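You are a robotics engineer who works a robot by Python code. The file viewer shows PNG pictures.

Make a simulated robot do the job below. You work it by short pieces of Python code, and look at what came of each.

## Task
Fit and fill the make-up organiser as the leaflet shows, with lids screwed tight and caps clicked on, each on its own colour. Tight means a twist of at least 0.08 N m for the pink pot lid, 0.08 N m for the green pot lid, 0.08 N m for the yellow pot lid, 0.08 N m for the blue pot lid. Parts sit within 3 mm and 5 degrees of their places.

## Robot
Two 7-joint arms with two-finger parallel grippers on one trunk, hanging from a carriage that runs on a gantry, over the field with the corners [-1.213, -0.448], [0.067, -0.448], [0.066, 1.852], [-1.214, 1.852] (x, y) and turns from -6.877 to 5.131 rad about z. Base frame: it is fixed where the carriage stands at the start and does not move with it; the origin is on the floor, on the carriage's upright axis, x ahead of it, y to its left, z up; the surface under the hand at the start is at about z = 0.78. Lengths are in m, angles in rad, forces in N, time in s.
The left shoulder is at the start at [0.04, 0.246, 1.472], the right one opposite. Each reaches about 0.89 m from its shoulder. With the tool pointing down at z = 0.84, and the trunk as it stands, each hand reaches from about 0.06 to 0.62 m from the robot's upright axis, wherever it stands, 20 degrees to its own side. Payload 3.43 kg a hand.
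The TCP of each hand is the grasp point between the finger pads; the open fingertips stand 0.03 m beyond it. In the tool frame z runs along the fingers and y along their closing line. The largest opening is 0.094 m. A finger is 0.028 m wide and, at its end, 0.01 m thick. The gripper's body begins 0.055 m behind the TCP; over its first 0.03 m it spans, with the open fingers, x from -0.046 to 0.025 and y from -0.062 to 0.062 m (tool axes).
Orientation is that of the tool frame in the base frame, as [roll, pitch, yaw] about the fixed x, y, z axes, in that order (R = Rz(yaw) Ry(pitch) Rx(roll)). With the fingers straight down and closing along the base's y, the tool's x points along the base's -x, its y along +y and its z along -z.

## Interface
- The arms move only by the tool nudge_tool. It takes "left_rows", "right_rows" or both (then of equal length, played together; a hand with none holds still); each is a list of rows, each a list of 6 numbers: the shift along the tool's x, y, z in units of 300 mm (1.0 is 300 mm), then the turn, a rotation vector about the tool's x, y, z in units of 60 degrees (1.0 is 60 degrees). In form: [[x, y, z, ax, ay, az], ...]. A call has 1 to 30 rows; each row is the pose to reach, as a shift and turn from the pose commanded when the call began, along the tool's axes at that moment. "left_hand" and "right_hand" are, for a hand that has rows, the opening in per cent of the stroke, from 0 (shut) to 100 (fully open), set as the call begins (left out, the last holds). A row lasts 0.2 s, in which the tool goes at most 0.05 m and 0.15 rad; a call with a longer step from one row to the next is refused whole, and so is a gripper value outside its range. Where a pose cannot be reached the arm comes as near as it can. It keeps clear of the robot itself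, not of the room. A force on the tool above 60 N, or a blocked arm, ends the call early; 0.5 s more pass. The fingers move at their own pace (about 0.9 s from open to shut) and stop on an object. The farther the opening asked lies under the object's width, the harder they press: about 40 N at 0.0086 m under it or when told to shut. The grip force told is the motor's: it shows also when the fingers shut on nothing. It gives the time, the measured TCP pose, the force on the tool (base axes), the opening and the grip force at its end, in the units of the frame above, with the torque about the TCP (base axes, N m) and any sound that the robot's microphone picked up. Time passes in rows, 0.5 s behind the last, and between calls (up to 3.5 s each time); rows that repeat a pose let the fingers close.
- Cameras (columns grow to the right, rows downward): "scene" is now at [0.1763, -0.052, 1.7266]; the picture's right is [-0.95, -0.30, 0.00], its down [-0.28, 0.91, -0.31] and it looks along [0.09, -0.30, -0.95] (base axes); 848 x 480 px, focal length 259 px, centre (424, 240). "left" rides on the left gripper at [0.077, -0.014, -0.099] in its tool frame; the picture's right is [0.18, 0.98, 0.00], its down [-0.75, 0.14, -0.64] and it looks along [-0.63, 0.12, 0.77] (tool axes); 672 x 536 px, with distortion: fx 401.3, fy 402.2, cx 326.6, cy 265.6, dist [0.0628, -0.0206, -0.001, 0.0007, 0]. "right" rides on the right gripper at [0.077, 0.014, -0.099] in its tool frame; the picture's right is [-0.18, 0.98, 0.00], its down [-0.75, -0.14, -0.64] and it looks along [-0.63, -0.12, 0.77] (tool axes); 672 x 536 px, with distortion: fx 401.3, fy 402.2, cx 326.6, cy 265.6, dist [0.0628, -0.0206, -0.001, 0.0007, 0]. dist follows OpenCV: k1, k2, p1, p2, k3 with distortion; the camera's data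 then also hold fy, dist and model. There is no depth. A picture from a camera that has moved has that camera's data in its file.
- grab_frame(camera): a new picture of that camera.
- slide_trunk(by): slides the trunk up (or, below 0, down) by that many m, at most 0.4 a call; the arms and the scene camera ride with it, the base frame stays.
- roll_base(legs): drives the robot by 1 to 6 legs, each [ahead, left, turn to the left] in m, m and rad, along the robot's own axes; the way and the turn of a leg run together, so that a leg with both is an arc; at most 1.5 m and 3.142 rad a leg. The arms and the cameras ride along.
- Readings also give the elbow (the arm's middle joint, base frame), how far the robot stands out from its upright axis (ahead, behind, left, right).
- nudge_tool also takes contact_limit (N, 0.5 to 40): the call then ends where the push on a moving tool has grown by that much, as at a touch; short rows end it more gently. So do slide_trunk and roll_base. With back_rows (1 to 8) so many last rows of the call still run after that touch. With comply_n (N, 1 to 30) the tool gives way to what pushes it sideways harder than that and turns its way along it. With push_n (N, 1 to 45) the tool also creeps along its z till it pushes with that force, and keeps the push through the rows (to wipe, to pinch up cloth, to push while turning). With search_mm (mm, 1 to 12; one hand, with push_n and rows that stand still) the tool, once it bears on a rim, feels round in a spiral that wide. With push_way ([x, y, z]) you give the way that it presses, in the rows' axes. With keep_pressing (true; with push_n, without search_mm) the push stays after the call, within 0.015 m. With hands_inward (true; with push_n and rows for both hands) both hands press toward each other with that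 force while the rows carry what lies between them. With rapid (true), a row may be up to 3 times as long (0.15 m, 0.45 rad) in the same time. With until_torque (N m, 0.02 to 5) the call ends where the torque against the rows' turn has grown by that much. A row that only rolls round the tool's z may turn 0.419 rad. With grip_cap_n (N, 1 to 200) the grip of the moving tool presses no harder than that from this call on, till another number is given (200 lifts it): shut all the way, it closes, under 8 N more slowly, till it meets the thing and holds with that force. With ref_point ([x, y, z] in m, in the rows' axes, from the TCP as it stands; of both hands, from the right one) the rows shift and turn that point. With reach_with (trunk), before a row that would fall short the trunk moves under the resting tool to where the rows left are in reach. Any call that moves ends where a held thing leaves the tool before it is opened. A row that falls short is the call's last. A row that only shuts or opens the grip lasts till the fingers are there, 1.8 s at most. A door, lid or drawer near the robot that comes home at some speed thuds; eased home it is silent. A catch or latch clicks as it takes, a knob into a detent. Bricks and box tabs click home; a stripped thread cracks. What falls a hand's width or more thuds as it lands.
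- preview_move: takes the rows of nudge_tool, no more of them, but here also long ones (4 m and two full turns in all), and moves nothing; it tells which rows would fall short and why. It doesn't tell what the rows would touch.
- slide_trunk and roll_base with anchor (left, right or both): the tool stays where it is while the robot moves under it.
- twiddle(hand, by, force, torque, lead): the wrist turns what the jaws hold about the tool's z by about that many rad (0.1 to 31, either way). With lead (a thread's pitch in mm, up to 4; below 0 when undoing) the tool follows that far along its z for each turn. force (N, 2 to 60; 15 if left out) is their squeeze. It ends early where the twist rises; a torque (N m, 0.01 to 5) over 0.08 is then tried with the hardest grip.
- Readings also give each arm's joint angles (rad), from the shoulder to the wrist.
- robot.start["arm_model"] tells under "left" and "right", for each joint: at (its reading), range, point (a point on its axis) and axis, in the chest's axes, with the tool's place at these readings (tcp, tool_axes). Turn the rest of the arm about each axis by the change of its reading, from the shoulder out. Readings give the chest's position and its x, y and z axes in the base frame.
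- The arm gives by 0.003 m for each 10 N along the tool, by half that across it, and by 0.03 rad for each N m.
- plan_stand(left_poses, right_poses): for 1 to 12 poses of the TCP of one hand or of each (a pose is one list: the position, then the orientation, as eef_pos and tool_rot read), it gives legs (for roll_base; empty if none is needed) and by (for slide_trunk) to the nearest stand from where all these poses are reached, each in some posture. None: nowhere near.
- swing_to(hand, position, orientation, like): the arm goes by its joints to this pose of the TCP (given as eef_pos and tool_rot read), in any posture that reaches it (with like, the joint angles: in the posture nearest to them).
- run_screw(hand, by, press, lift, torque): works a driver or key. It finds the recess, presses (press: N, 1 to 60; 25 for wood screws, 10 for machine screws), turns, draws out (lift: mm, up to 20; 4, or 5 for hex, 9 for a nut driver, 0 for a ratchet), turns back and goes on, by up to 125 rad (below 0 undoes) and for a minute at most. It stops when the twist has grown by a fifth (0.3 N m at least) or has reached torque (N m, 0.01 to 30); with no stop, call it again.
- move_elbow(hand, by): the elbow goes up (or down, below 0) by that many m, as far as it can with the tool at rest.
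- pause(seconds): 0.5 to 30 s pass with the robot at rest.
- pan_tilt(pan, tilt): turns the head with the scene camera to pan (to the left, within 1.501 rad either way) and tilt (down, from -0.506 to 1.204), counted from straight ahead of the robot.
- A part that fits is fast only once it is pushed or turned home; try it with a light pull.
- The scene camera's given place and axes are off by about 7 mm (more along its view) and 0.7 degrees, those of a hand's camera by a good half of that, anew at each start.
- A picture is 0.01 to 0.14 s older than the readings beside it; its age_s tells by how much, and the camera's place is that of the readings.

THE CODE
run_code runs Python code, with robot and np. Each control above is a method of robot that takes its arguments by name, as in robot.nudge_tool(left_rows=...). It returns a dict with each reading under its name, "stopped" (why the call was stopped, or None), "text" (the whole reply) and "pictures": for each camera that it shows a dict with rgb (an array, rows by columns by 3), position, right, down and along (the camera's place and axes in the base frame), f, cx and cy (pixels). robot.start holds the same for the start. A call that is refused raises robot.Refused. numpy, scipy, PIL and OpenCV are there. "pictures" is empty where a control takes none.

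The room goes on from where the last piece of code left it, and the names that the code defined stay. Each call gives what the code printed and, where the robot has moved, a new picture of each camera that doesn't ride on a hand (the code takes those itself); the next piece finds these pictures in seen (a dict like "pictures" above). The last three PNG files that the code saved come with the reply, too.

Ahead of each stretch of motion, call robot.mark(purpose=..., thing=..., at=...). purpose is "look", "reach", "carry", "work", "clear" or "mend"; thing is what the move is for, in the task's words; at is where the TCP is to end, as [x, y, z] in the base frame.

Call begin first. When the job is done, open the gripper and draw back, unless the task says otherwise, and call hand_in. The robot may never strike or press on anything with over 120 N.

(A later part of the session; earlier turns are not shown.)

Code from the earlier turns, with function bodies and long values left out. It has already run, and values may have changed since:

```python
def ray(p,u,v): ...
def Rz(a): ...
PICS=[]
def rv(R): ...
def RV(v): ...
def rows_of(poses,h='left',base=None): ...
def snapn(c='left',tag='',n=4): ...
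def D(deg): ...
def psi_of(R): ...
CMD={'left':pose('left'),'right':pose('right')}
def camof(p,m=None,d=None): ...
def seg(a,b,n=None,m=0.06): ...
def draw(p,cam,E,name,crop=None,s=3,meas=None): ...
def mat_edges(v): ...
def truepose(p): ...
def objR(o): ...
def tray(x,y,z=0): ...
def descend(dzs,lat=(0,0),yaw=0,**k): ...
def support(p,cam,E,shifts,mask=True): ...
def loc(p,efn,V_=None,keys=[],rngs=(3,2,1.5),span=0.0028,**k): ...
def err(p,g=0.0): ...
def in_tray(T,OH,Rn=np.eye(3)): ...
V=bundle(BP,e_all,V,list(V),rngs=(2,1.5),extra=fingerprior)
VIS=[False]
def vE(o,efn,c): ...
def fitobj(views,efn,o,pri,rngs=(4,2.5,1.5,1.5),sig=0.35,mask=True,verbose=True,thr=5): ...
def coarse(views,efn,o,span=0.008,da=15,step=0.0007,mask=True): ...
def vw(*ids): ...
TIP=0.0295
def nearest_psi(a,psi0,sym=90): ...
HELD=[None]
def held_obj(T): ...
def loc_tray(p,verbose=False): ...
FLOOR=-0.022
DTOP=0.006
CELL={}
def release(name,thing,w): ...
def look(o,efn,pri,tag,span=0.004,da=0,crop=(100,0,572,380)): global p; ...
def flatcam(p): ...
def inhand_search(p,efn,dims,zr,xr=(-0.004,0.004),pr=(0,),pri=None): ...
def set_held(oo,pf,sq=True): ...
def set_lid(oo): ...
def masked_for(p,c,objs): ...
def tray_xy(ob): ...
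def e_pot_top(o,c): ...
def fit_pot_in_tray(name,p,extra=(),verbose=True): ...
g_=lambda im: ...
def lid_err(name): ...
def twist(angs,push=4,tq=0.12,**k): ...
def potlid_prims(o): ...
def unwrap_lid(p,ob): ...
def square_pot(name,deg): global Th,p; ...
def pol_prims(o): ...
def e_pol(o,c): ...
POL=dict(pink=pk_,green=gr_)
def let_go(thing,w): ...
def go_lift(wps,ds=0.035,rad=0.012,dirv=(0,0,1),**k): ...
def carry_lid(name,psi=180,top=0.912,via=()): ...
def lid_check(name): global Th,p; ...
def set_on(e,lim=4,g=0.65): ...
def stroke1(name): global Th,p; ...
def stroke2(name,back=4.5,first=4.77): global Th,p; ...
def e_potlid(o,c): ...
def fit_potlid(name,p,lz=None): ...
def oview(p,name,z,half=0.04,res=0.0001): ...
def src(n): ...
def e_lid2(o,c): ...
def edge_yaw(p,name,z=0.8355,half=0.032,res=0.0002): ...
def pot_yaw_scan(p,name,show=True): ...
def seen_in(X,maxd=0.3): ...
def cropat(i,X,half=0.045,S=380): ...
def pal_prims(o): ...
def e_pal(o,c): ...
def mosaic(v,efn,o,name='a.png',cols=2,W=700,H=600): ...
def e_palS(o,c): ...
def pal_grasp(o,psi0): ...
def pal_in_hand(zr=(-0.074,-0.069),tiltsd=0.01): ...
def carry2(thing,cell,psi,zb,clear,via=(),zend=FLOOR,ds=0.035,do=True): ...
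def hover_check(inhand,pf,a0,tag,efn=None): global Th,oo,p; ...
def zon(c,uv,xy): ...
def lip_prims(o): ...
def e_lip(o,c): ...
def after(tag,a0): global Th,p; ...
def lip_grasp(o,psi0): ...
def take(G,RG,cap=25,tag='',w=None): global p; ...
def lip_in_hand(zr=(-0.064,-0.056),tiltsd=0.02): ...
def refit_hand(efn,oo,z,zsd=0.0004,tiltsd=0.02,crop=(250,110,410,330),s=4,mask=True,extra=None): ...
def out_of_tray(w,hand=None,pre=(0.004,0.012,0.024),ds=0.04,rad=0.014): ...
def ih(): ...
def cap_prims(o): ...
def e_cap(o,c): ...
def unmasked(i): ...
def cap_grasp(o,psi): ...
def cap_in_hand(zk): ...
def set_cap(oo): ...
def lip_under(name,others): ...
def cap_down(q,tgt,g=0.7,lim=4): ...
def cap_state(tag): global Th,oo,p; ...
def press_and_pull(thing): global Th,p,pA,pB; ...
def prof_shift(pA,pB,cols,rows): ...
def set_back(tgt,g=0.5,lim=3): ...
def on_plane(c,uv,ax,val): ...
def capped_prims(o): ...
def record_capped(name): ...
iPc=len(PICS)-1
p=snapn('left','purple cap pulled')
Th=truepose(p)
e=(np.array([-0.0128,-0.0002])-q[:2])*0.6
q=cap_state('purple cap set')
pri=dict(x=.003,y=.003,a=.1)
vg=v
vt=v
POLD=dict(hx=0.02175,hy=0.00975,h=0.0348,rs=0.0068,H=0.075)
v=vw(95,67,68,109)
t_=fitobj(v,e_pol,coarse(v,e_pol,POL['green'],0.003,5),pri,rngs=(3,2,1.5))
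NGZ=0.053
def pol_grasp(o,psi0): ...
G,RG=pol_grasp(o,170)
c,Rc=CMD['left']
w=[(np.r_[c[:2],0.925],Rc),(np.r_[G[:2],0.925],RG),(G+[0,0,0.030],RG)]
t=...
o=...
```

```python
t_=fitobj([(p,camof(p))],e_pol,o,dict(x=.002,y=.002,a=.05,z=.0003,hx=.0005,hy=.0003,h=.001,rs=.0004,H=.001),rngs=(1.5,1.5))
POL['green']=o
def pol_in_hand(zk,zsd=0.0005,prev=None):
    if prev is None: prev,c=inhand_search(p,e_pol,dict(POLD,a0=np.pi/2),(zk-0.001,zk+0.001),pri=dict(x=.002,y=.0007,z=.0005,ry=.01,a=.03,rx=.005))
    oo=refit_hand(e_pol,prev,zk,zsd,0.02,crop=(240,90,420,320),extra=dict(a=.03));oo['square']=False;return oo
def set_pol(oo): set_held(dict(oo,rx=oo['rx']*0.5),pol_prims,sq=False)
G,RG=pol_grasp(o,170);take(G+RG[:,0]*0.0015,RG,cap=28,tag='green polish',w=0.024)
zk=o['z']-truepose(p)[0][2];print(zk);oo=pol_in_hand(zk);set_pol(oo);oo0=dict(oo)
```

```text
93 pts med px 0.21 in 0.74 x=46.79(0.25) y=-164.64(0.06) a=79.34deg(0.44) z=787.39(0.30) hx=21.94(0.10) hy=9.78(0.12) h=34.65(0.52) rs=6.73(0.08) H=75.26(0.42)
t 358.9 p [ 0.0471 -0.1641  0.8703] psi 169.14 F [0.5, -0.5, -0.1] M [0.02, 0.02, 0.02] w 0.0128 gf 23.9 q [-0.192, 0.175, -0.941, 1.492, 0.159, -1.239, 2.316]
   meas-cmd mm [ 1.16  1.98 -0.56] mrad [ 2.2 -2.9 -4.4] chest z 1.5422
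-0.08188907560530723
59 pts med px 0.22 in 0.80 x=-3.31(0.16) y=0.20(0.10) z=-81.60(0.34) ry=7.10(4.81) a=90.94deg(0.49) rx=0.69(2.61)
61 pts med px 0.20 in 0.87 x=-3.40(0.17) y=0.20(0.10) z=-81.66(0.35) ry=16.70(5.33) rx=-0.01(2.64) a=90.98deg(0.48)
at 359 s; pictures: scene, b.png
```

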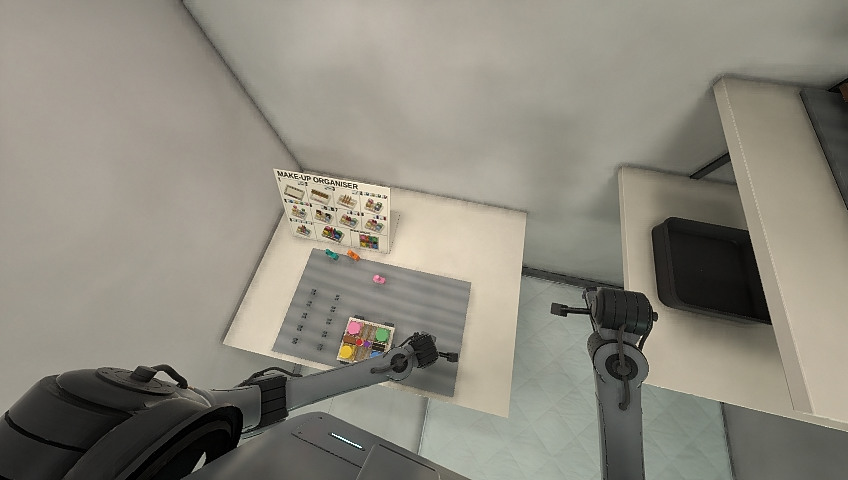

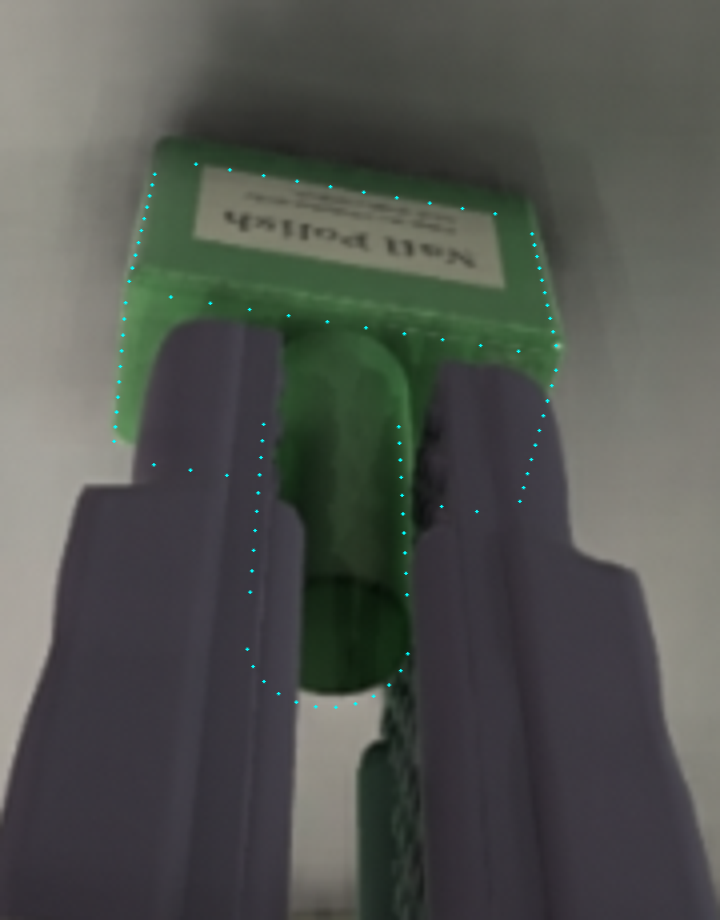

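```python
def e_polL(o,c):
    E=e_pol(o,c);L=[];lw,l0,l1=o['lw'],o['l0'],o['l1']
    for sy in(1,-1):
        y=sy*(o['hy']+0.0001);Q=np.vstack([seg((-lw,y,l0),(lw,y,l0),10,.1),seg((-lw,y,l1),(lw,y,l1),10,.1),seg((-lw,y,l0),(-lw,y,l1),4,.15),seg((lw,y,l0),(lw,y,l1),4,.15)])
        if VIS[0] and sy*c[1]-o['hy']<0.02: Q[:]=np.nan
        L.append(Q)
    return np.vstack([E]+L)
POLD.update(hx=0.02185,rs=0.00675,H=0.0751)
c=flatcam(p);t_=dict(oo,**POLD);t_.update(x=-0.0006,ry=0,z=zk)
t_=fitobj([(p,c)],e_pol,t_,dict(x=.001,y=.0005,z=.0004,ry=.005,a=.03),rngs=(2,1.5,1.5))
cl=objR(t_).T@(c['position']-[t_['x'],t_['y'],t_['z']]);
for uv in [(202,165),(497,212),(194,238),(505,289)]:
    r_=objR(t_).T@ray(c,uv[0]/4+240-.375,uv[1]/4+90-.375);s_=np.sign(cl[1]);X=cl+r_*(s_*t_['hy']-cl[1])/r_[1];print((X*1000).round(1))
draw(p,c,vE(t_,e_pol,c),'b.png',(240,90,420,320),4);
```

```text
65 pts med px 0.24 in 0.77 x=-0.83(0.18) y=0.18(0.06) z=-81.89(0.28) ry=-2.61(3.61) a=90.84deg(0.51)
[16.6 -9.7  7.3]
[-16.6  -9.7   6.5]
[16.1 -9.7 25.7]
[-16.1  -9.7  25.7]
at 359 s; pictures: b.png
```

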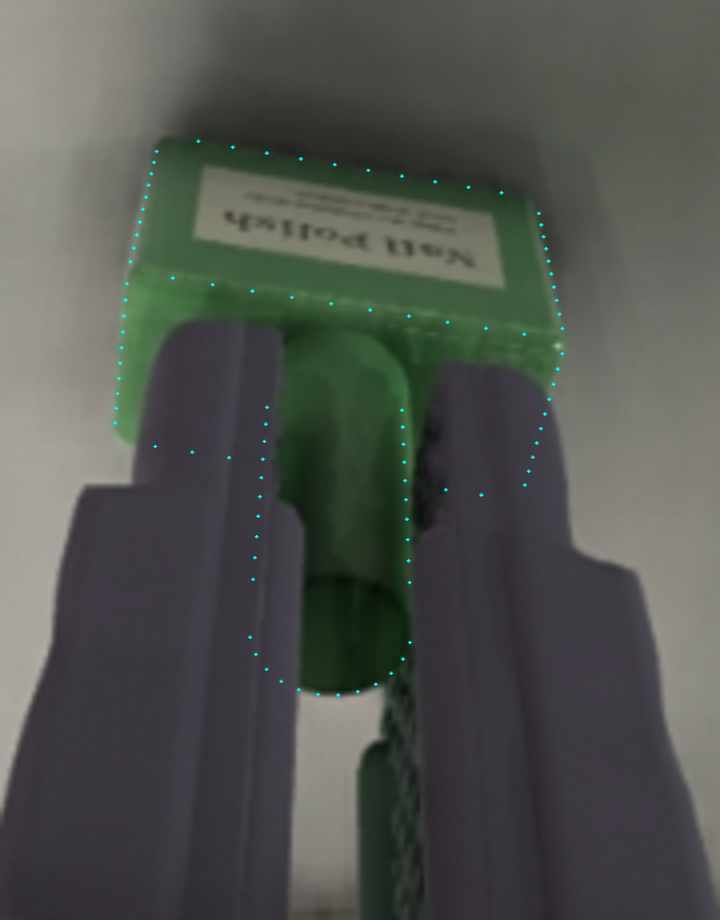

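```python
t_.update(lw=0.0163,l0=0.0068,l1=0.0257)
t_=fitobj([(p,c)],e_polL,t_,dict(lw=.0005,l0=.001,l1=.001),rngs=(1.5,1.2));POLD.update({k:t_[k] for k in('lw','l0','l1')})
for nm in POL: POL[nm].update(POLD)
def pol_in_hand(zk,zsd=0.0005,prev=None):
    if prev is None: prev,c=inhand_search(p,e_polL,dict(POLD,a0=np.pi/2),(zk-0.001,zk+0.001),pri=dict(x=.002,y=.0007,z=.0005,ry=.01,a=.03,rx=.005))
    oo=refit_hand(e_polL,prev,zk,zsd,0.012,crop=(240,90,420,320),extra=dict(a=.03));oo['square']=True;return oo
oo=pol_in_hand(zk,prev=t_);set_pol(oo);oo0=dict(oo)
CELL.update({'green polish':(0.0131,0.0379),'pink polish':(-0.0128,0.0379),'orange polish':(0.0131,-0.0382),'teal polish':(-0.0128,-0.0382)})
def pol_hover(a0,tag):
    global p,Th,oo
    p=snapn('left',tag);p['d']=np.zeros(6);oo=pol_in_hand(oo0['z'],0.0007,oo0);set_pol(oo)
    loc_tray(p);err(p);Th=truepose(p);q,Rq=in_tray(Th,HELD[0][2])
    print('obj in tray mm',(q*1000).round(2),'mrad',(rv(Rq@Rz(-a0))*1000).round(1),' n',len(p['meas']),'d',(p['d']*1000).round(1))
    E=p['E'];draw(p,camof(p),E[~np.isnan(E).any(1)],'a.png',(0,0,672,380),2,p['meas']);return q,Rq
a0=carry2('green nail polish',CELL['green polish'],180,DTOP+0.008,0.882)
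q,Rq=pol_hover(a0,'green polish hover')
```

```text
93 pts med px 0.18 in 0.83 lw=16.16(0.12) l0=7.41(0.23) l1=25.85(0.19)
91 pts med px 0.18 in 0.88 x=-0.86(0.13) y=0.32(0.10) z=-81.99(0.31) ry=-3.35(3.61) rx=3.63(2.83) a=90.83deg(0.34)
every row is in reach top 0.9639946227052657
t 362.4 p [ 0.2571 -0.0975  0.9129] psi 179.05 F [0.2, 0.0, -0.4] M [-0.01, 0.02, 0.03] w 0.0128 gf 24.3 q [-0.796, 0.414, -0.368, 1.955, -0.002, -1.086, 2.238]
   meas-cmd mm [-1.13  1.   -0.57] mrad [-0.3 -2.6 -3.6] chest z 1.542
84 pts med px 0.27 in 0.73 x=-0.61(0.14) y=0.42(0.10) z=-81.92(0.36) ry=2.59(4.00) rx=3.12(2.91) a=93.00deg(0.47)
true [ 0.2587 -0.0979  0.9134] psi 179.11 | true-cmd mm [ 0.49  0.61 -0.09] mrad [ 0.2 -2.7 -2.6]
obj in tray mm [13.57 38.42 13.99] mrad [ 0.2 -8.7 35.3]  n 78 d [ 0.7  0.2  0.2 -0.2 -0.3  1.1]
at 362 s; pictures: scene, b.png, a.png
```

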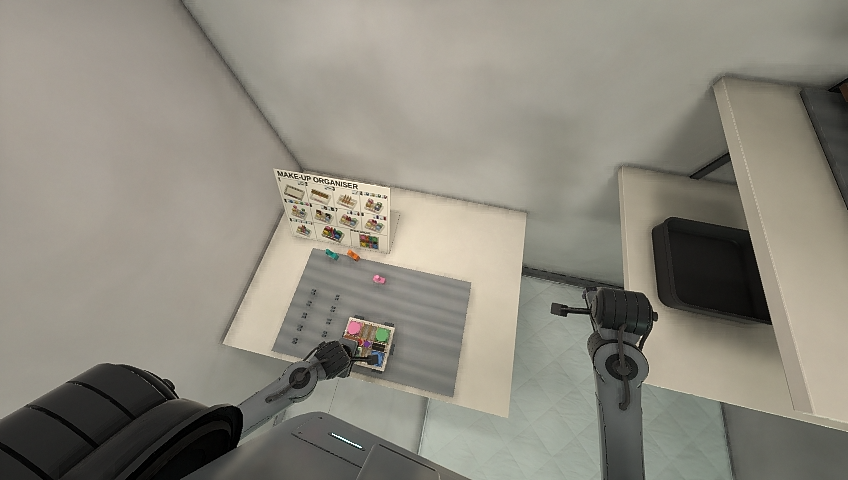

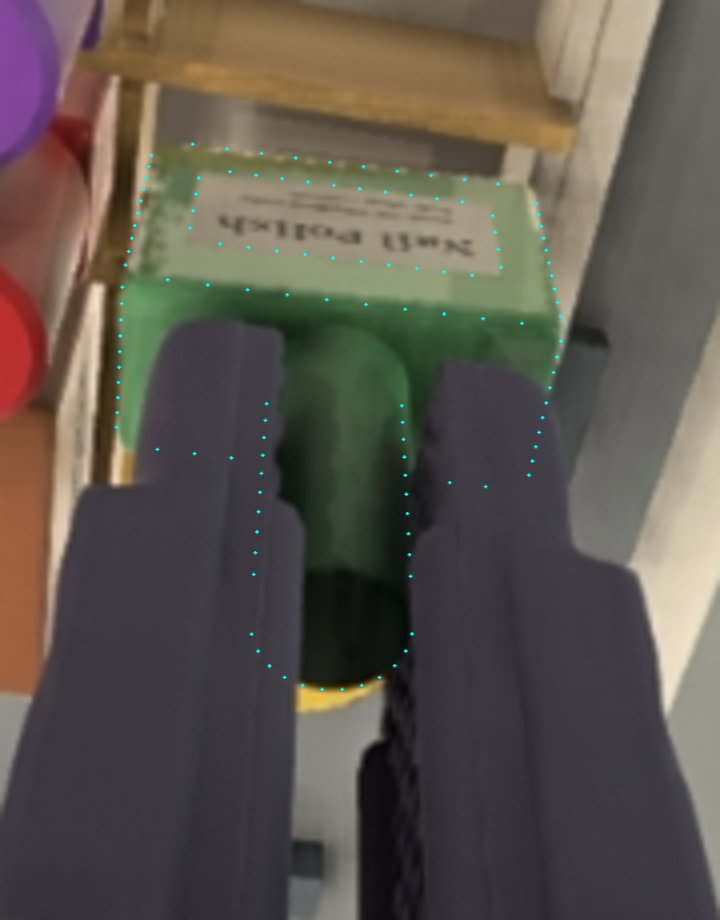

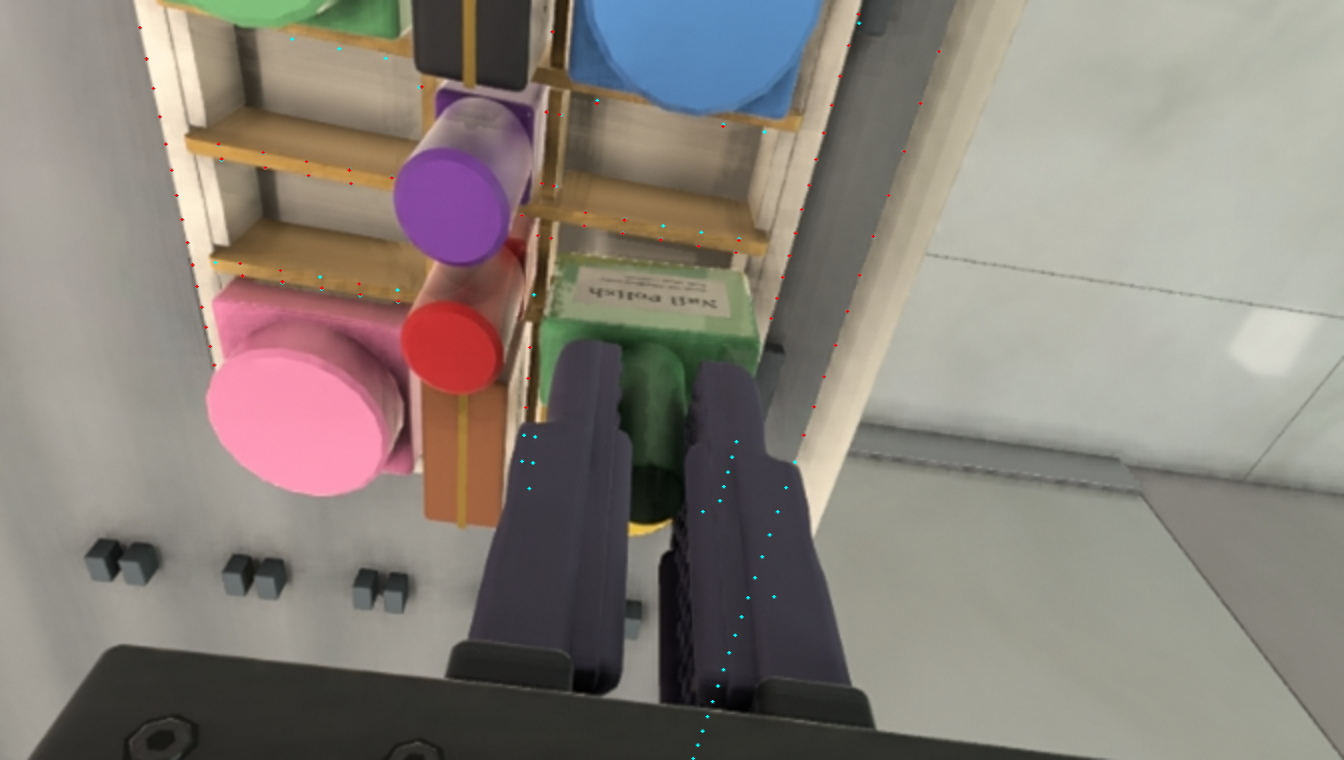

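```python
def pol_in_hand(zk,zsd=0.0005,prev=None):
    c=flatcam(p)
    if prev is None: prev,c=inhand_search(p,e_polL,dict(POLD,a0=np.pi/2),(zk-0.001,zk+0.001),pri=dict(x=.002,y=.0007,z=.0005,ry=.01,a=.03,rx=.005))
    cands=[]
    for da in np.radians([-6,-3,0,3,6]):
        t_=fitobj([(p,c)],e_polL,dict(prev,a=prev['a']+da,z=zk),dict(x=.001,y=.0005,z=zsd,ry=.012,rx=.005,a=.06),rngs=(2.5,1.5,1.5),thr=3,verbose=False)
        cands.append((support(p,c,vE(t_,e_polL,c),np.zeros((1,3)))[0],t_))
    print([(round(s),round(np.degrees(t_['a']),1)) for s,t_ in cands])
    oo=fitobj([(p,c)],e_polL,max(cands,key=lambda t:t[0])[1],dict(x=.001,y=.0005,z=zsd,ry=.012,rx=.005,a=.06),rngs=(1.5,1.2),thr=3);oo['square']=True
    draw(p,c,vE(oo,e_polL,c),'b.png',(255,110,395,270),7);return oo
oo=pol_in_hand(oo0['z'],0.0005,oo);set_pol(oo);q,Rq=in_tray(Th,HELD[0][2]);print((q*1000).round(2),(rv(Rq@Rz(-a0))*1000).round(1))
```

```text
[(614, np.float64(91.8)), (625, np.float64(93.4)), (629, np.float64(94.4)), (638, np.float64(95.2)), (629, np.float64(95.4))]
89 pts med px 0.21 in 0.88 x=-0.68(0.13) y=0.29(0.09) z=-82.09(0.31) ry=1.30(3.41) rx=0.53(2.80) a=95.03deg(0.41)
[13.65 38.55 13.82] [ 1.4 -7.5 70.6]
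at 362 s; pictures: b.png
```

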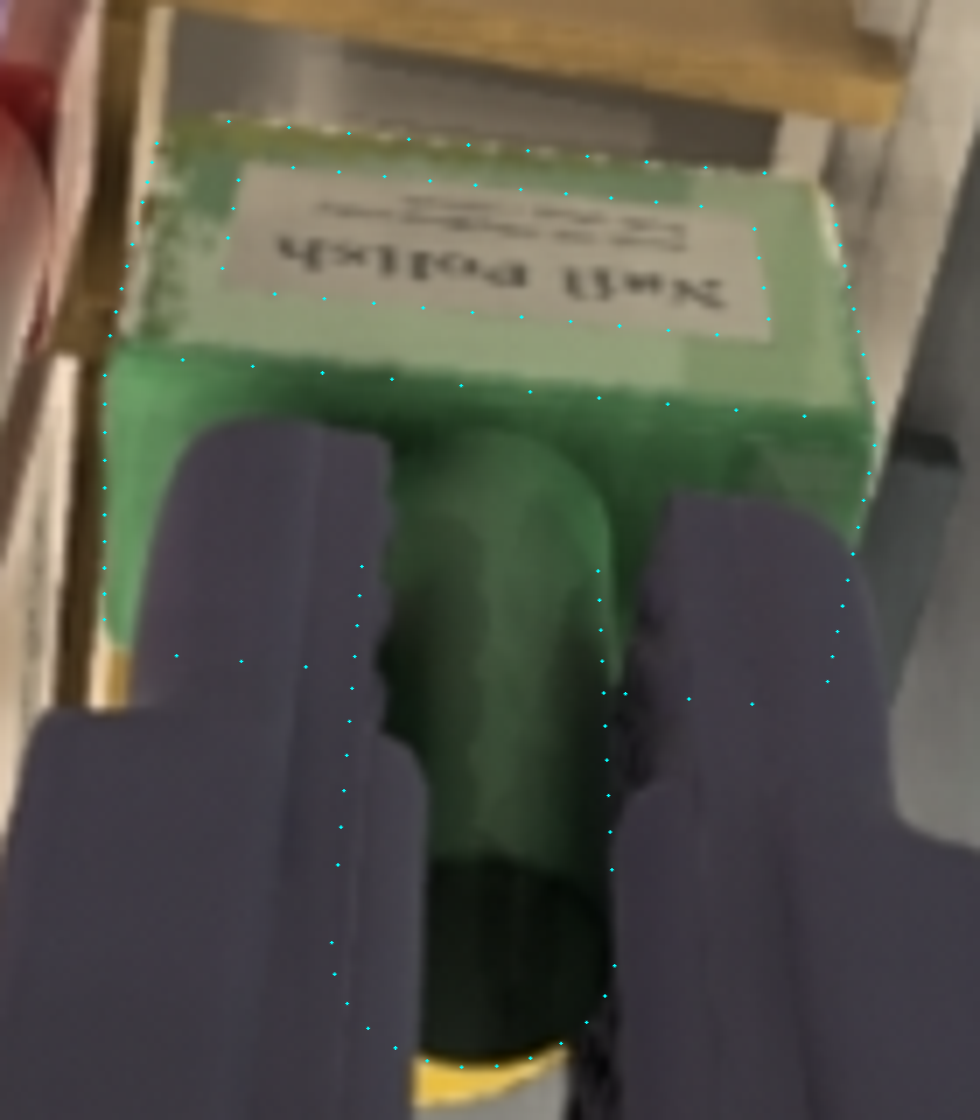

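```python
def lower2(q,Rq,cell,a0,g=0.6,lim=4):
    e=(np.array(cell)-q[:2])*g;ey=-rv(Rq@Rz(-a0))[2];ey=0.5*ey if abs(ey)<0.008 else 0.97*ey
    tot=(q[2]-FLOOR)*1000;marks=[(q[2]-DTOP)*1000,(q[2])*1000,tot];dz=[1.5] if abs(ey)>0.02 else [];z=dz[-1] if dz else 0
    marks=[marks[0],tot]
    while z<tot+3.6:
        near=min([m-z for m in marks if m-z>-2.5] or [0]);z+=1.3 if near<3 else min(4.5,near-1.7);dz.append(z)
    return descend(dz,lat=tuple(e),yaw=ey,contact_limit=lim)
def pol_after(tag,a0):
    global p,Th,oo
    p=snapn('left',tag);p['d']=np.zeros(6);loc_tray(p);err(p);Th=truepose(p)
    q,Rq=in_tray(Th,HELD[0][2]);print('obj in tray',(q*1000).round(2),(rv(Rq@Rz(-a0))*1000).round(1))
    E=vE(held_obj(Th)[0],e_polL,camof(p));draw(p,camof(p),E[~np.isnan(E).any(1)],'a.png',(170,40,500,320),4);return q,Rq
r=lower2(q,Rq,CELL['green polish'],a0);q,Rq=pol_after('green polish in',a0)
```

```text
t 365.8 p [ 0.259  -0.0989  0.8777] psi 175.27 F [-0.1, -0.3, 1.0] M [-0.03, 0.0, -0.01] w 0.0128 gf 23.9 q [-0.723, 0.414, -0.412, 1.822, -0.012, -1.014, 2.206]
   >> ["stopped in row 15 (left hand): the force on the tool changed by as much as was asked; the commanded pose now lies on the row's line, as far along as the tool got"]
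   meas-cmd mm [ 1.09 -0.   -0.03] mrad [-0.5 -3.6 -1.1] chest z 1.5421
true [ 0.2581 -0.0983  0.878 ] psi 175.25 | true-cmd mm [0.21 0.64 0.3 ] mrad [-0.3 -3.5 -1.4]
obj in tray [ 13.08  38.09 -21.54] [ 0.9 -8.2  3.4]
at 366 s; pictures: scene, a.png
```

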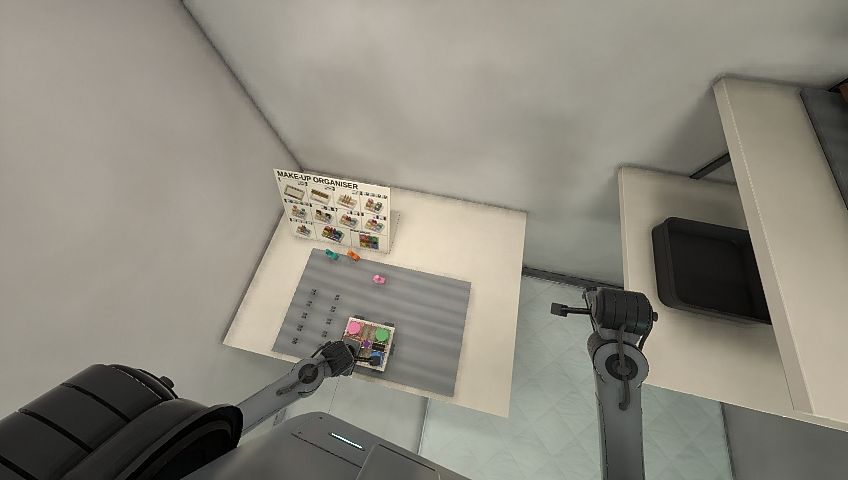

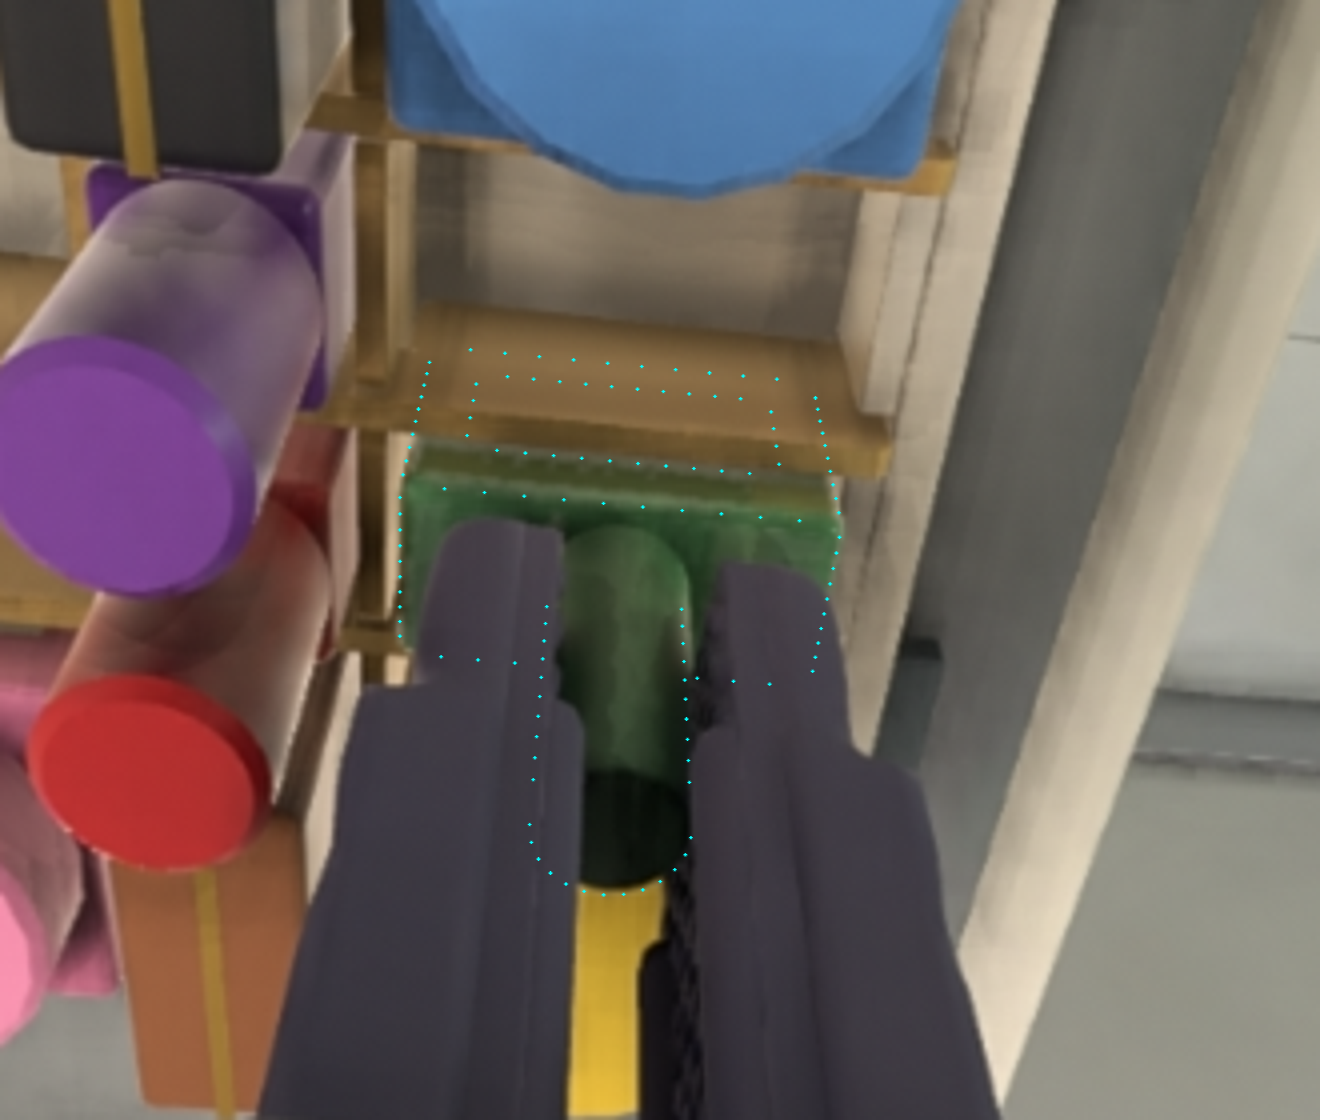

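```python
def to_polish(prev,name,psi0,top=0.928,da=5,span=0.003):
    global o
    o=POL[name];G,RG=pol_grasp(o,psi0);c,Rc=CMD['left'];print(G,psi_of(RG))
    w=[(np.r_[c[:2],top],Rc),(np.r_[G[:2],top],RG),(G+[0,0,0.031],RG)]
    t=robot.preview_move(left_rows=rows_of(w+[(G-[0,0,.003],RG)],'left',CMD['left']))['text'];print(t);assert t.startswith('every')
    release(prev+' polish',prev+' nail polish',0.022)
    robot.mark(purpose='reach',thing=name+' nail polish',at=G.tolist())
    out_of_tray(w,pre=(0.005,0.015))
    o=look(o,e_polL,dict(x=.002,y=.002,a=.05,z=.0005),'at %s polish'%name,span=span,da=da);return o
v=vw(75,93);POL['pink']=fitobj(v,e_polL,POL['pink'],pri,rngs=(3,2,1.5))
o=to_polish('green','pink',90)
```

```text
71 pts med px 0.43 in 0.59 x=265.72(0.09) y=-363.65(0.08) a=-5.76deg(0.27)
[ 0.2657 -0.3636  0.8695] 84.23830264937885
every row is in reach
t 370.2 p [ 0.2657 -0.3629  0.8996] psi 84.05 F [-0.1, 0.0, 0.6] M [-0.03, -0.01, -0.02] w 0.0219 gf 0.0 q [0.017, 0.419, -0.337, 1.41, -0.97, -1.087, 1.299]
   meas-cmd mm [-0.02  0.75 -0.95] mrad [-2.7 -6.4 -3.2] chest z 1.5422
true [ 0.2666 -0.363   0.8998] psi 83.97 | true-cmd mm [ 0.91  0.62 -0.8 ] mrad [-1.7 -7.1 -4.6]
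120 pts med px 0.22 in 0.72 x=265.41(0.05) y=-364.92(0.12) a=-4.51deg(0.30) z=787.14(0.28)
at 370 s; pictures: scene, a.png
```

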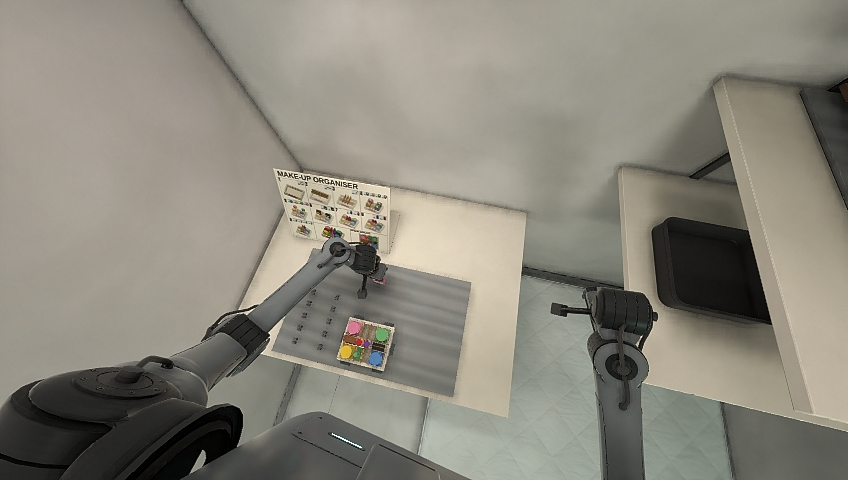

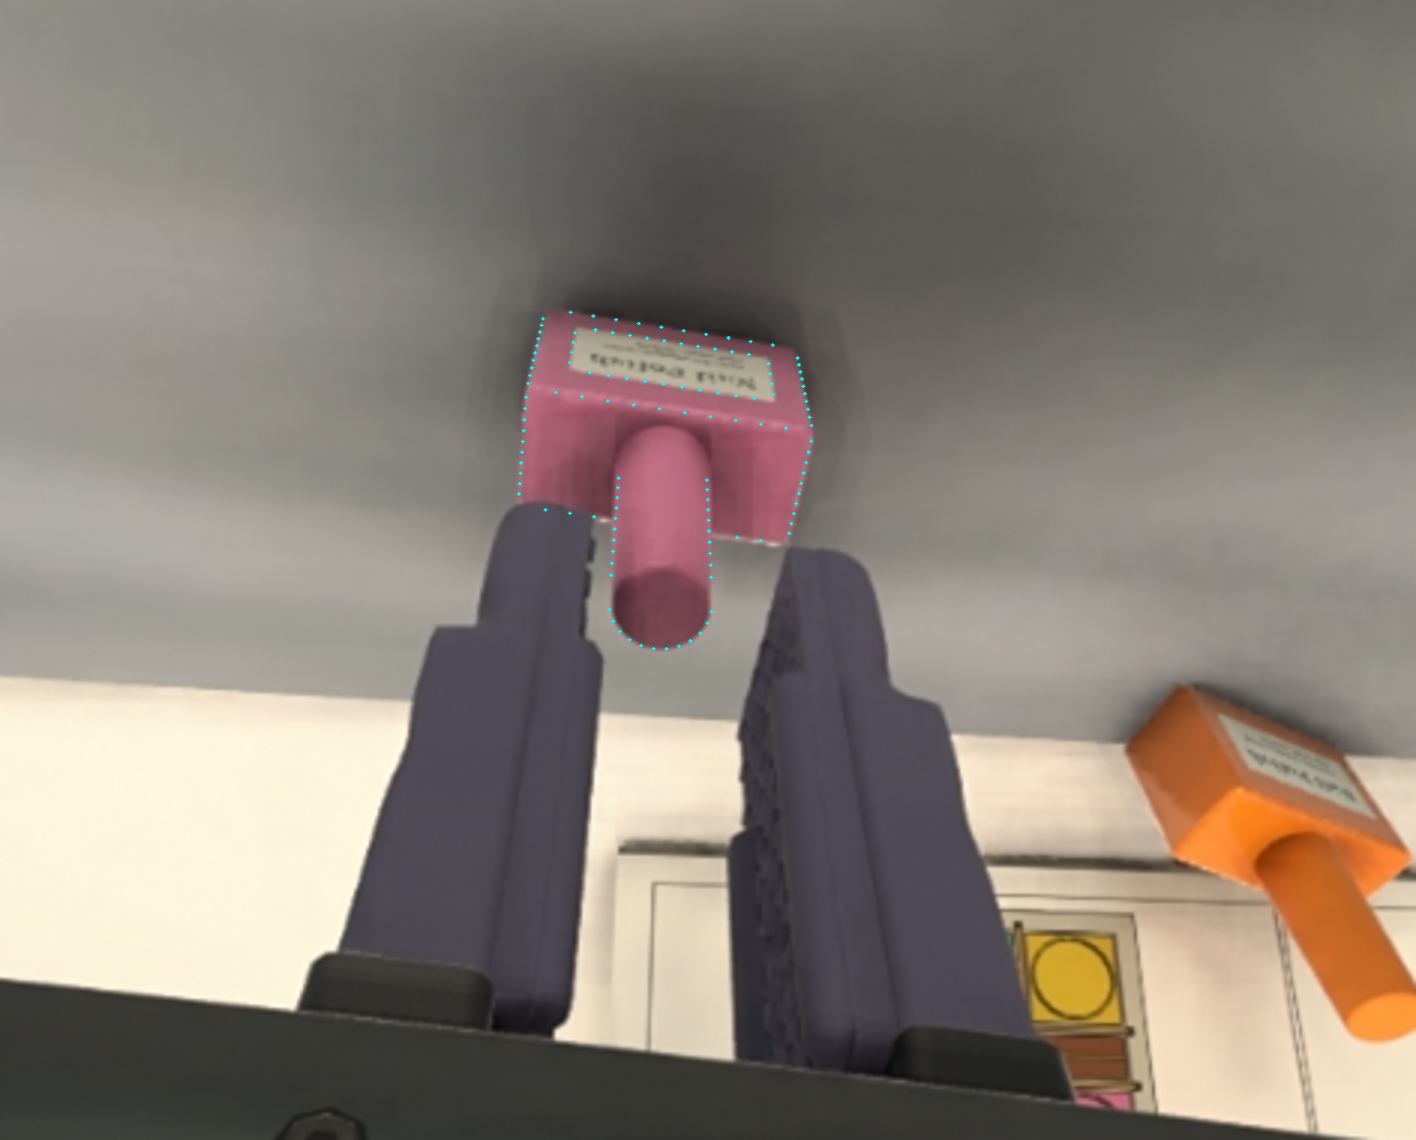

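```python
def grab_polish(name,psi0,off):
    global oo,oo0
    POL[name]=o;G,RG=pol_grasp(o,psi0);take(G-RG[:,0]*off,RG,cap=28,tag=name+' polish')
    T=truepose(p);t_=D(0)@(T[1].T@(np.array([o['x'],o['y'],o['z']])-T[0]));print('expected in hand',(t_*1000).round(2))
    c=flatcam(p);best=(-1,)
    sh=np.array([(x,y,0) for x in np.arange(-0.002,0.00201,0.0002) for y in(-.0005,0,.0005)])
    for da in np.radians([-4,-2,0,2,4]):
        q_=dict(POLD,x=t_[0],y=0.0002,z=t_[2],a=np.pi/2+da,rx=0,ry=0);s=support(p,c,vE(q_,e_polL,c),sh)
        if s.max()>best[0]: q_['x']+=sh[s.argmax(),0];best=(s.max(),q_)
    oo=pol_in_hand(t_[2],0.0005,best[1]);set_pol(oo);oo0=dict(oo)
iPp=len(PICS)-1
grab_polish('pink',90,0.0012)
```

```text
t 372.1 p [ 0.2652 -0.3651  0.8708] psi 84.91 F [-0.3, -0.2, -0.6] M [-0.03, 0.0, 0.02] w 0.0127 gf 19.9 q [0.049, 0.419, -0.408, 1.302, -0.834, -1.016, 1.22]
   meas-cmd mm [0.17 0.56 0.56] mrad [-0.6 -4.4 -0.3] chest z 1.5422
expected in hand [  0.47   0.2  -84.14]
[(753, np.float64(90.7)), (757, np.float64(90.7)), (753, np.float64(90.8)), (753, np.float64(90.8)), (654, np.float64(94.7))]
93 pts med px 0.16 in 0.91 x=1.12(0.12) y=0.91(0.10) z=-83.05(0.31) ry=-1.40(3.02) rx=6.59(2.94) a=90.61deg(0.28)
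at 372 s; pictures: scene, b.png
```

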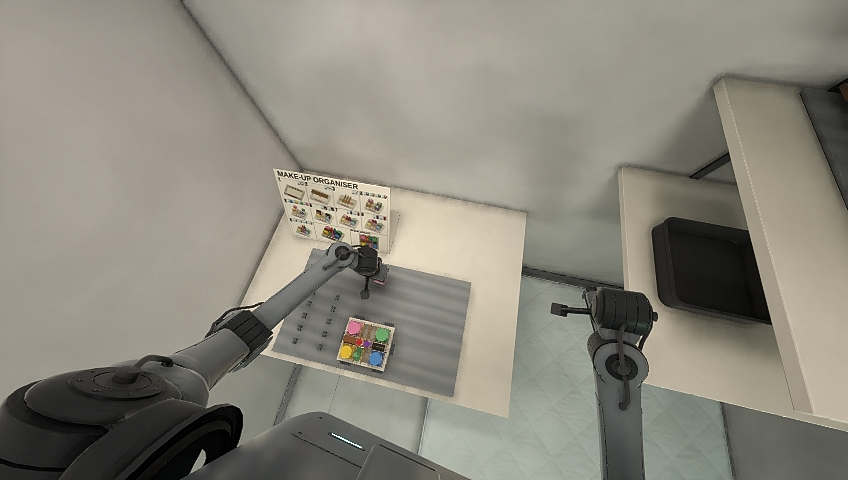

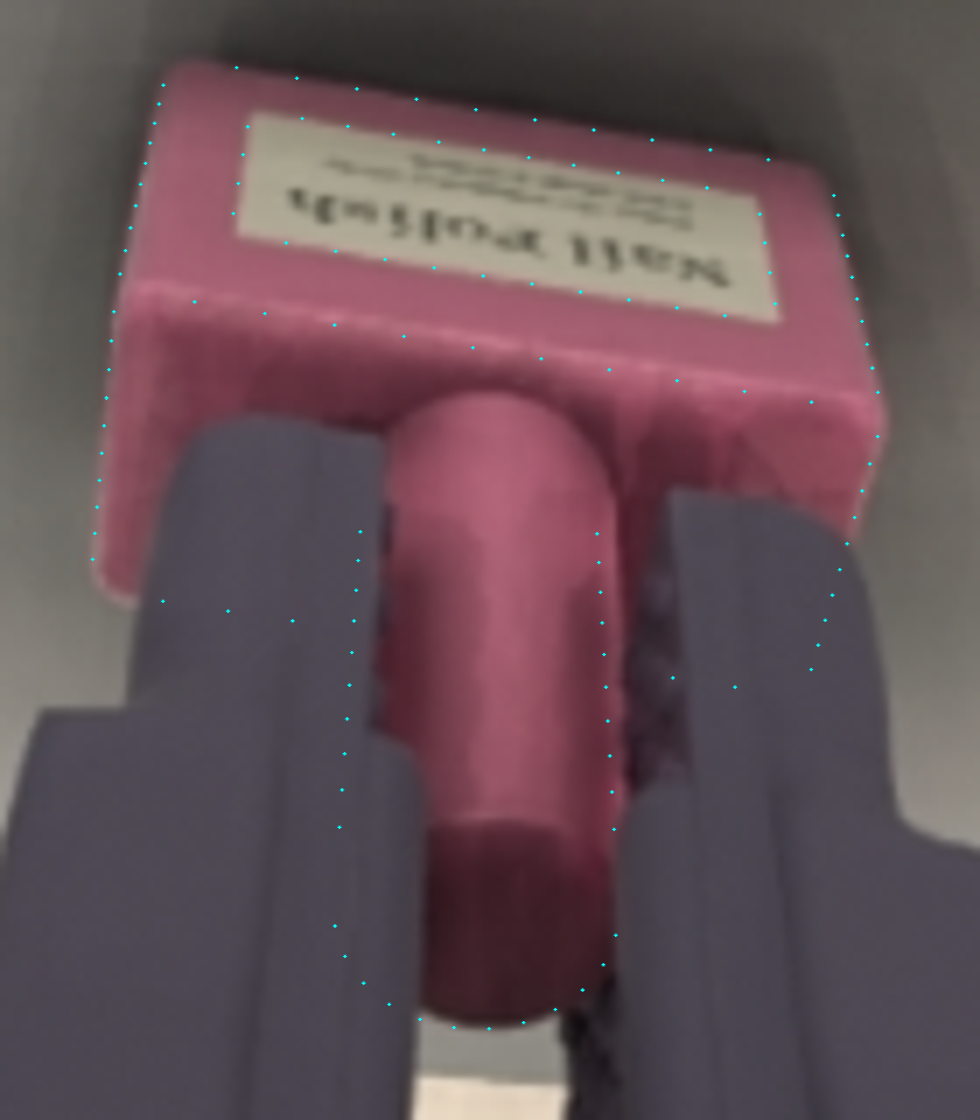

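```python
a0=carry2('pink nail polish',CELL['pink polish'],180,DTOP+0.008,0.884)
q,Rq=pol_hover(a0,'pink polish hover')
```

```text
every row is in reach top 0.9670502144641892
t 374.4 p [ 0.2599 -0.3184  0.9669] psi 101.81 F [-0.4, 0.6, -0.4] M [-0.01, 0.02, -0.01] w 0.0 gf 31.1 q [-0.183, 0.103, 0.127, 1.712, -1.365, -1.445, 1.597]
   >> ['stopped in row 10 (left hand): the held thing left the tool; the commanded pose is now the measured one']
   meas-cmd mm [ 0.27 -0.05 -0.15] mrad [ 1.7 -1.1  3. ] chest z 1.5431
[(224, np.float64(85.6)), (231, np.float64(88.0)), (229, np.float64(90.8)), (229, np.float64(93.3)), (226, np.float64(96.0))]
27 pts med px 0.32 in 0.78 x=0.92(0.34) y=0.91(0.20) z=-83.03(0.67) ry=2.64(7.46) rx=6.79(4.81) a=88.54deg(0.98)
true [ 0.2611 -0.3209  0.9699] psi 101.81 | true-cmd mm [ 1.46 -2.5   2.89] mrad [-1.1 -2.2  2.8]
obj in tray mm [  13.51 -183.6    69.43] mrad [   -4.4    -1.5 -1391.7]  n 44 d [ 0.5 -3.1  2.7 -2.9 -0.9  0.1]
at 374 s; pictures: scene, b.png, a.png
```

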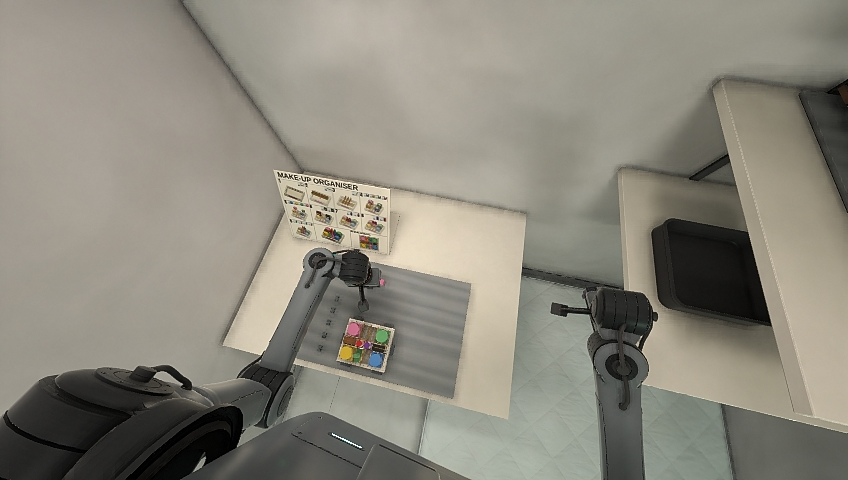

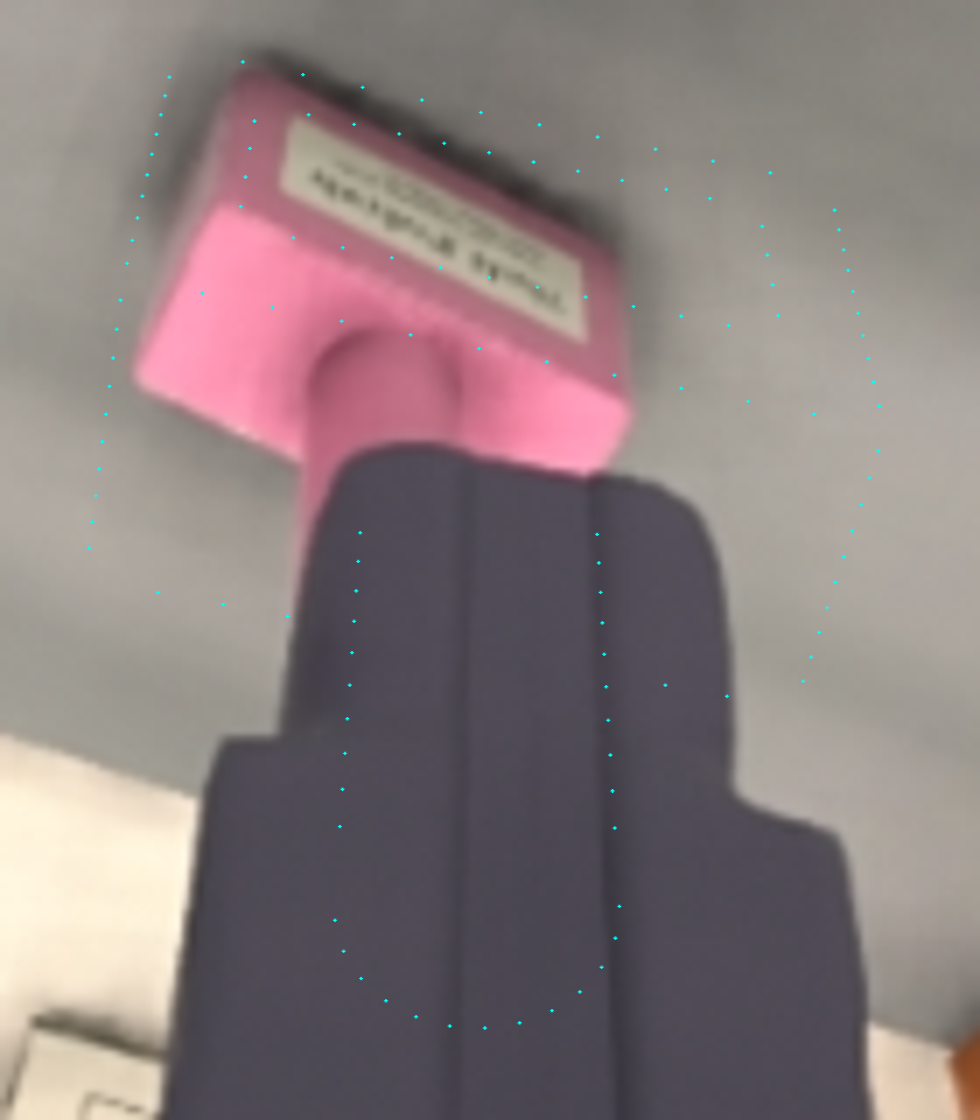

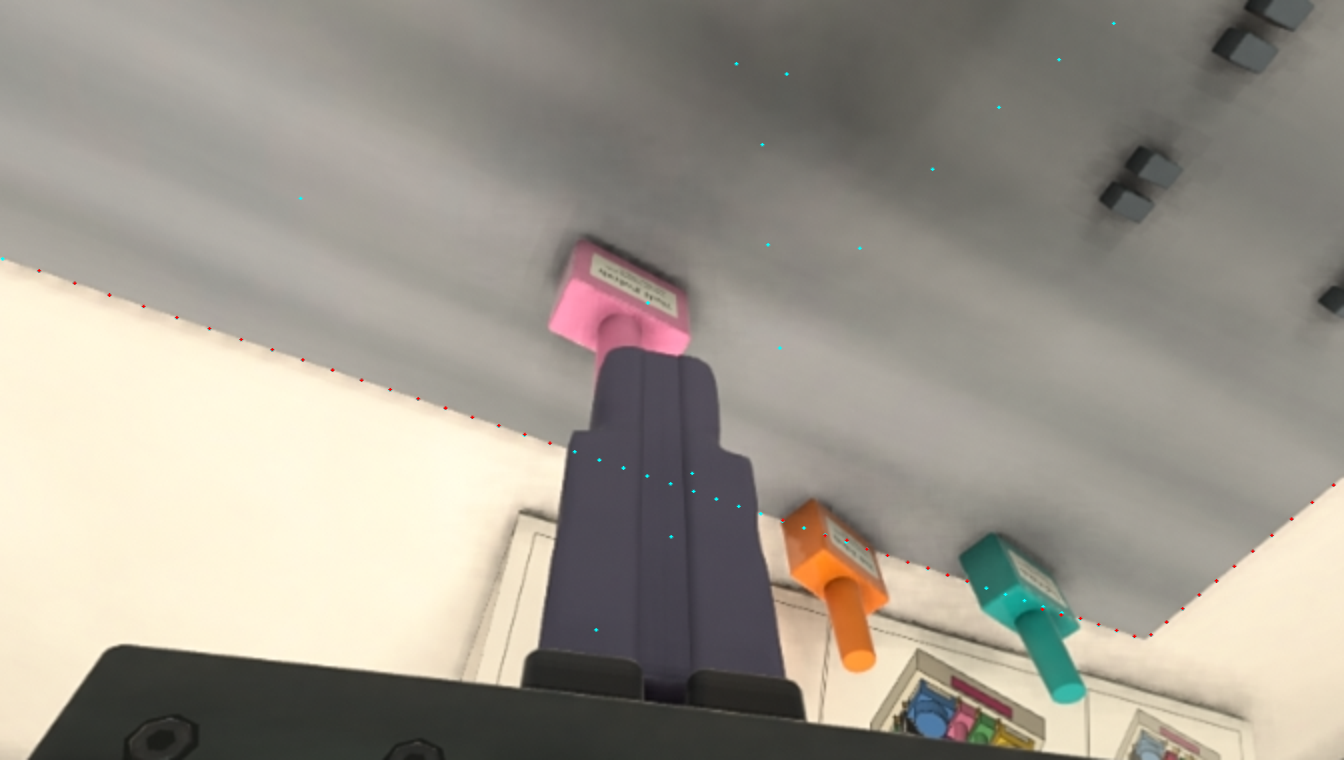

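```python
HELD[0]=None
p=snapn('left','pink polish slipped');p['d']=np.zeros(6);loc(p,lambda v,c,p:mat_edges(V),verbose=False);err(p);c=camof(p);v=[(p,c)]
o2=fitobj(v,e_polL,coarse(v,e_polL,POL['pink'],0.008,10),dict(x=.003,y=.003,a=.1),rngs=(3,2,1.5));print('before',np.round([POL['pink']['x'],POL['pink']['y'],np.degrees(POL['pink']['a'])],4))
for nm in('orange','teal'):
    t_=fitobj(v,e_polL,coarse(v,e_polL,POL[nm],0.006,10),dict(x=.003,y=.003,a=.1),rngs=(3,2,1.5))
    if nm=='orange': oor=t_
v2=vw(iPp);oor=fitobj(v2,e_polL,coarse(v2,e_polL,oor,0.005,5),dict(x=.003,y=.003,a=.1),rngs=(3,2,1.5))
oor2=fitobj(v+v2,e_polL,oor,dict(x=.003,y=.003,a=.1,rx=.05,ry=.05,z=.002),rngs=(3,2,1.5))
mosaic(v,e_polL,o2,'a.png',cols=1);mosaic(v+v2,e_polL,oor2,'b.png')
```

```text
true [ 0.2611 -0.3209  0.9699] psi 101.81 | true-cmd mm [ 1.45 -2.51  2.89] mrad [-1.2 -2.2  2.8]
108 pts med px 0.20 in 0.79 x=267.04(0.08) y=-362.73(0.08) a=-5.31deg(0.39)
before [ 0.2654 -0.3649 -4.5112]
141 pts med px 0.28 in 0.86 x=395.07(0.12) y=-436.34(0.12) a=-21.03deg(0.35)
136 pts med px 0.26 in 0.85 x=480.51(0.14) y=-421.29(0.10) a=-16.11deg(0.36)
140 pts med px 0.24 in 0.78 x=395.17(0.09) y=-437.13(0.08) a=-21.13deg(0.24)
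278 pts med px 0.37 in 0.76 x=394.43(0.26) y=-435.95(0.28) a=-21.62deg(0.22) rx=-7.13(3.77) ry=-9.41(3.42) z=788.44(0.41)
at 374 s; pictures: a.png, b.png
```

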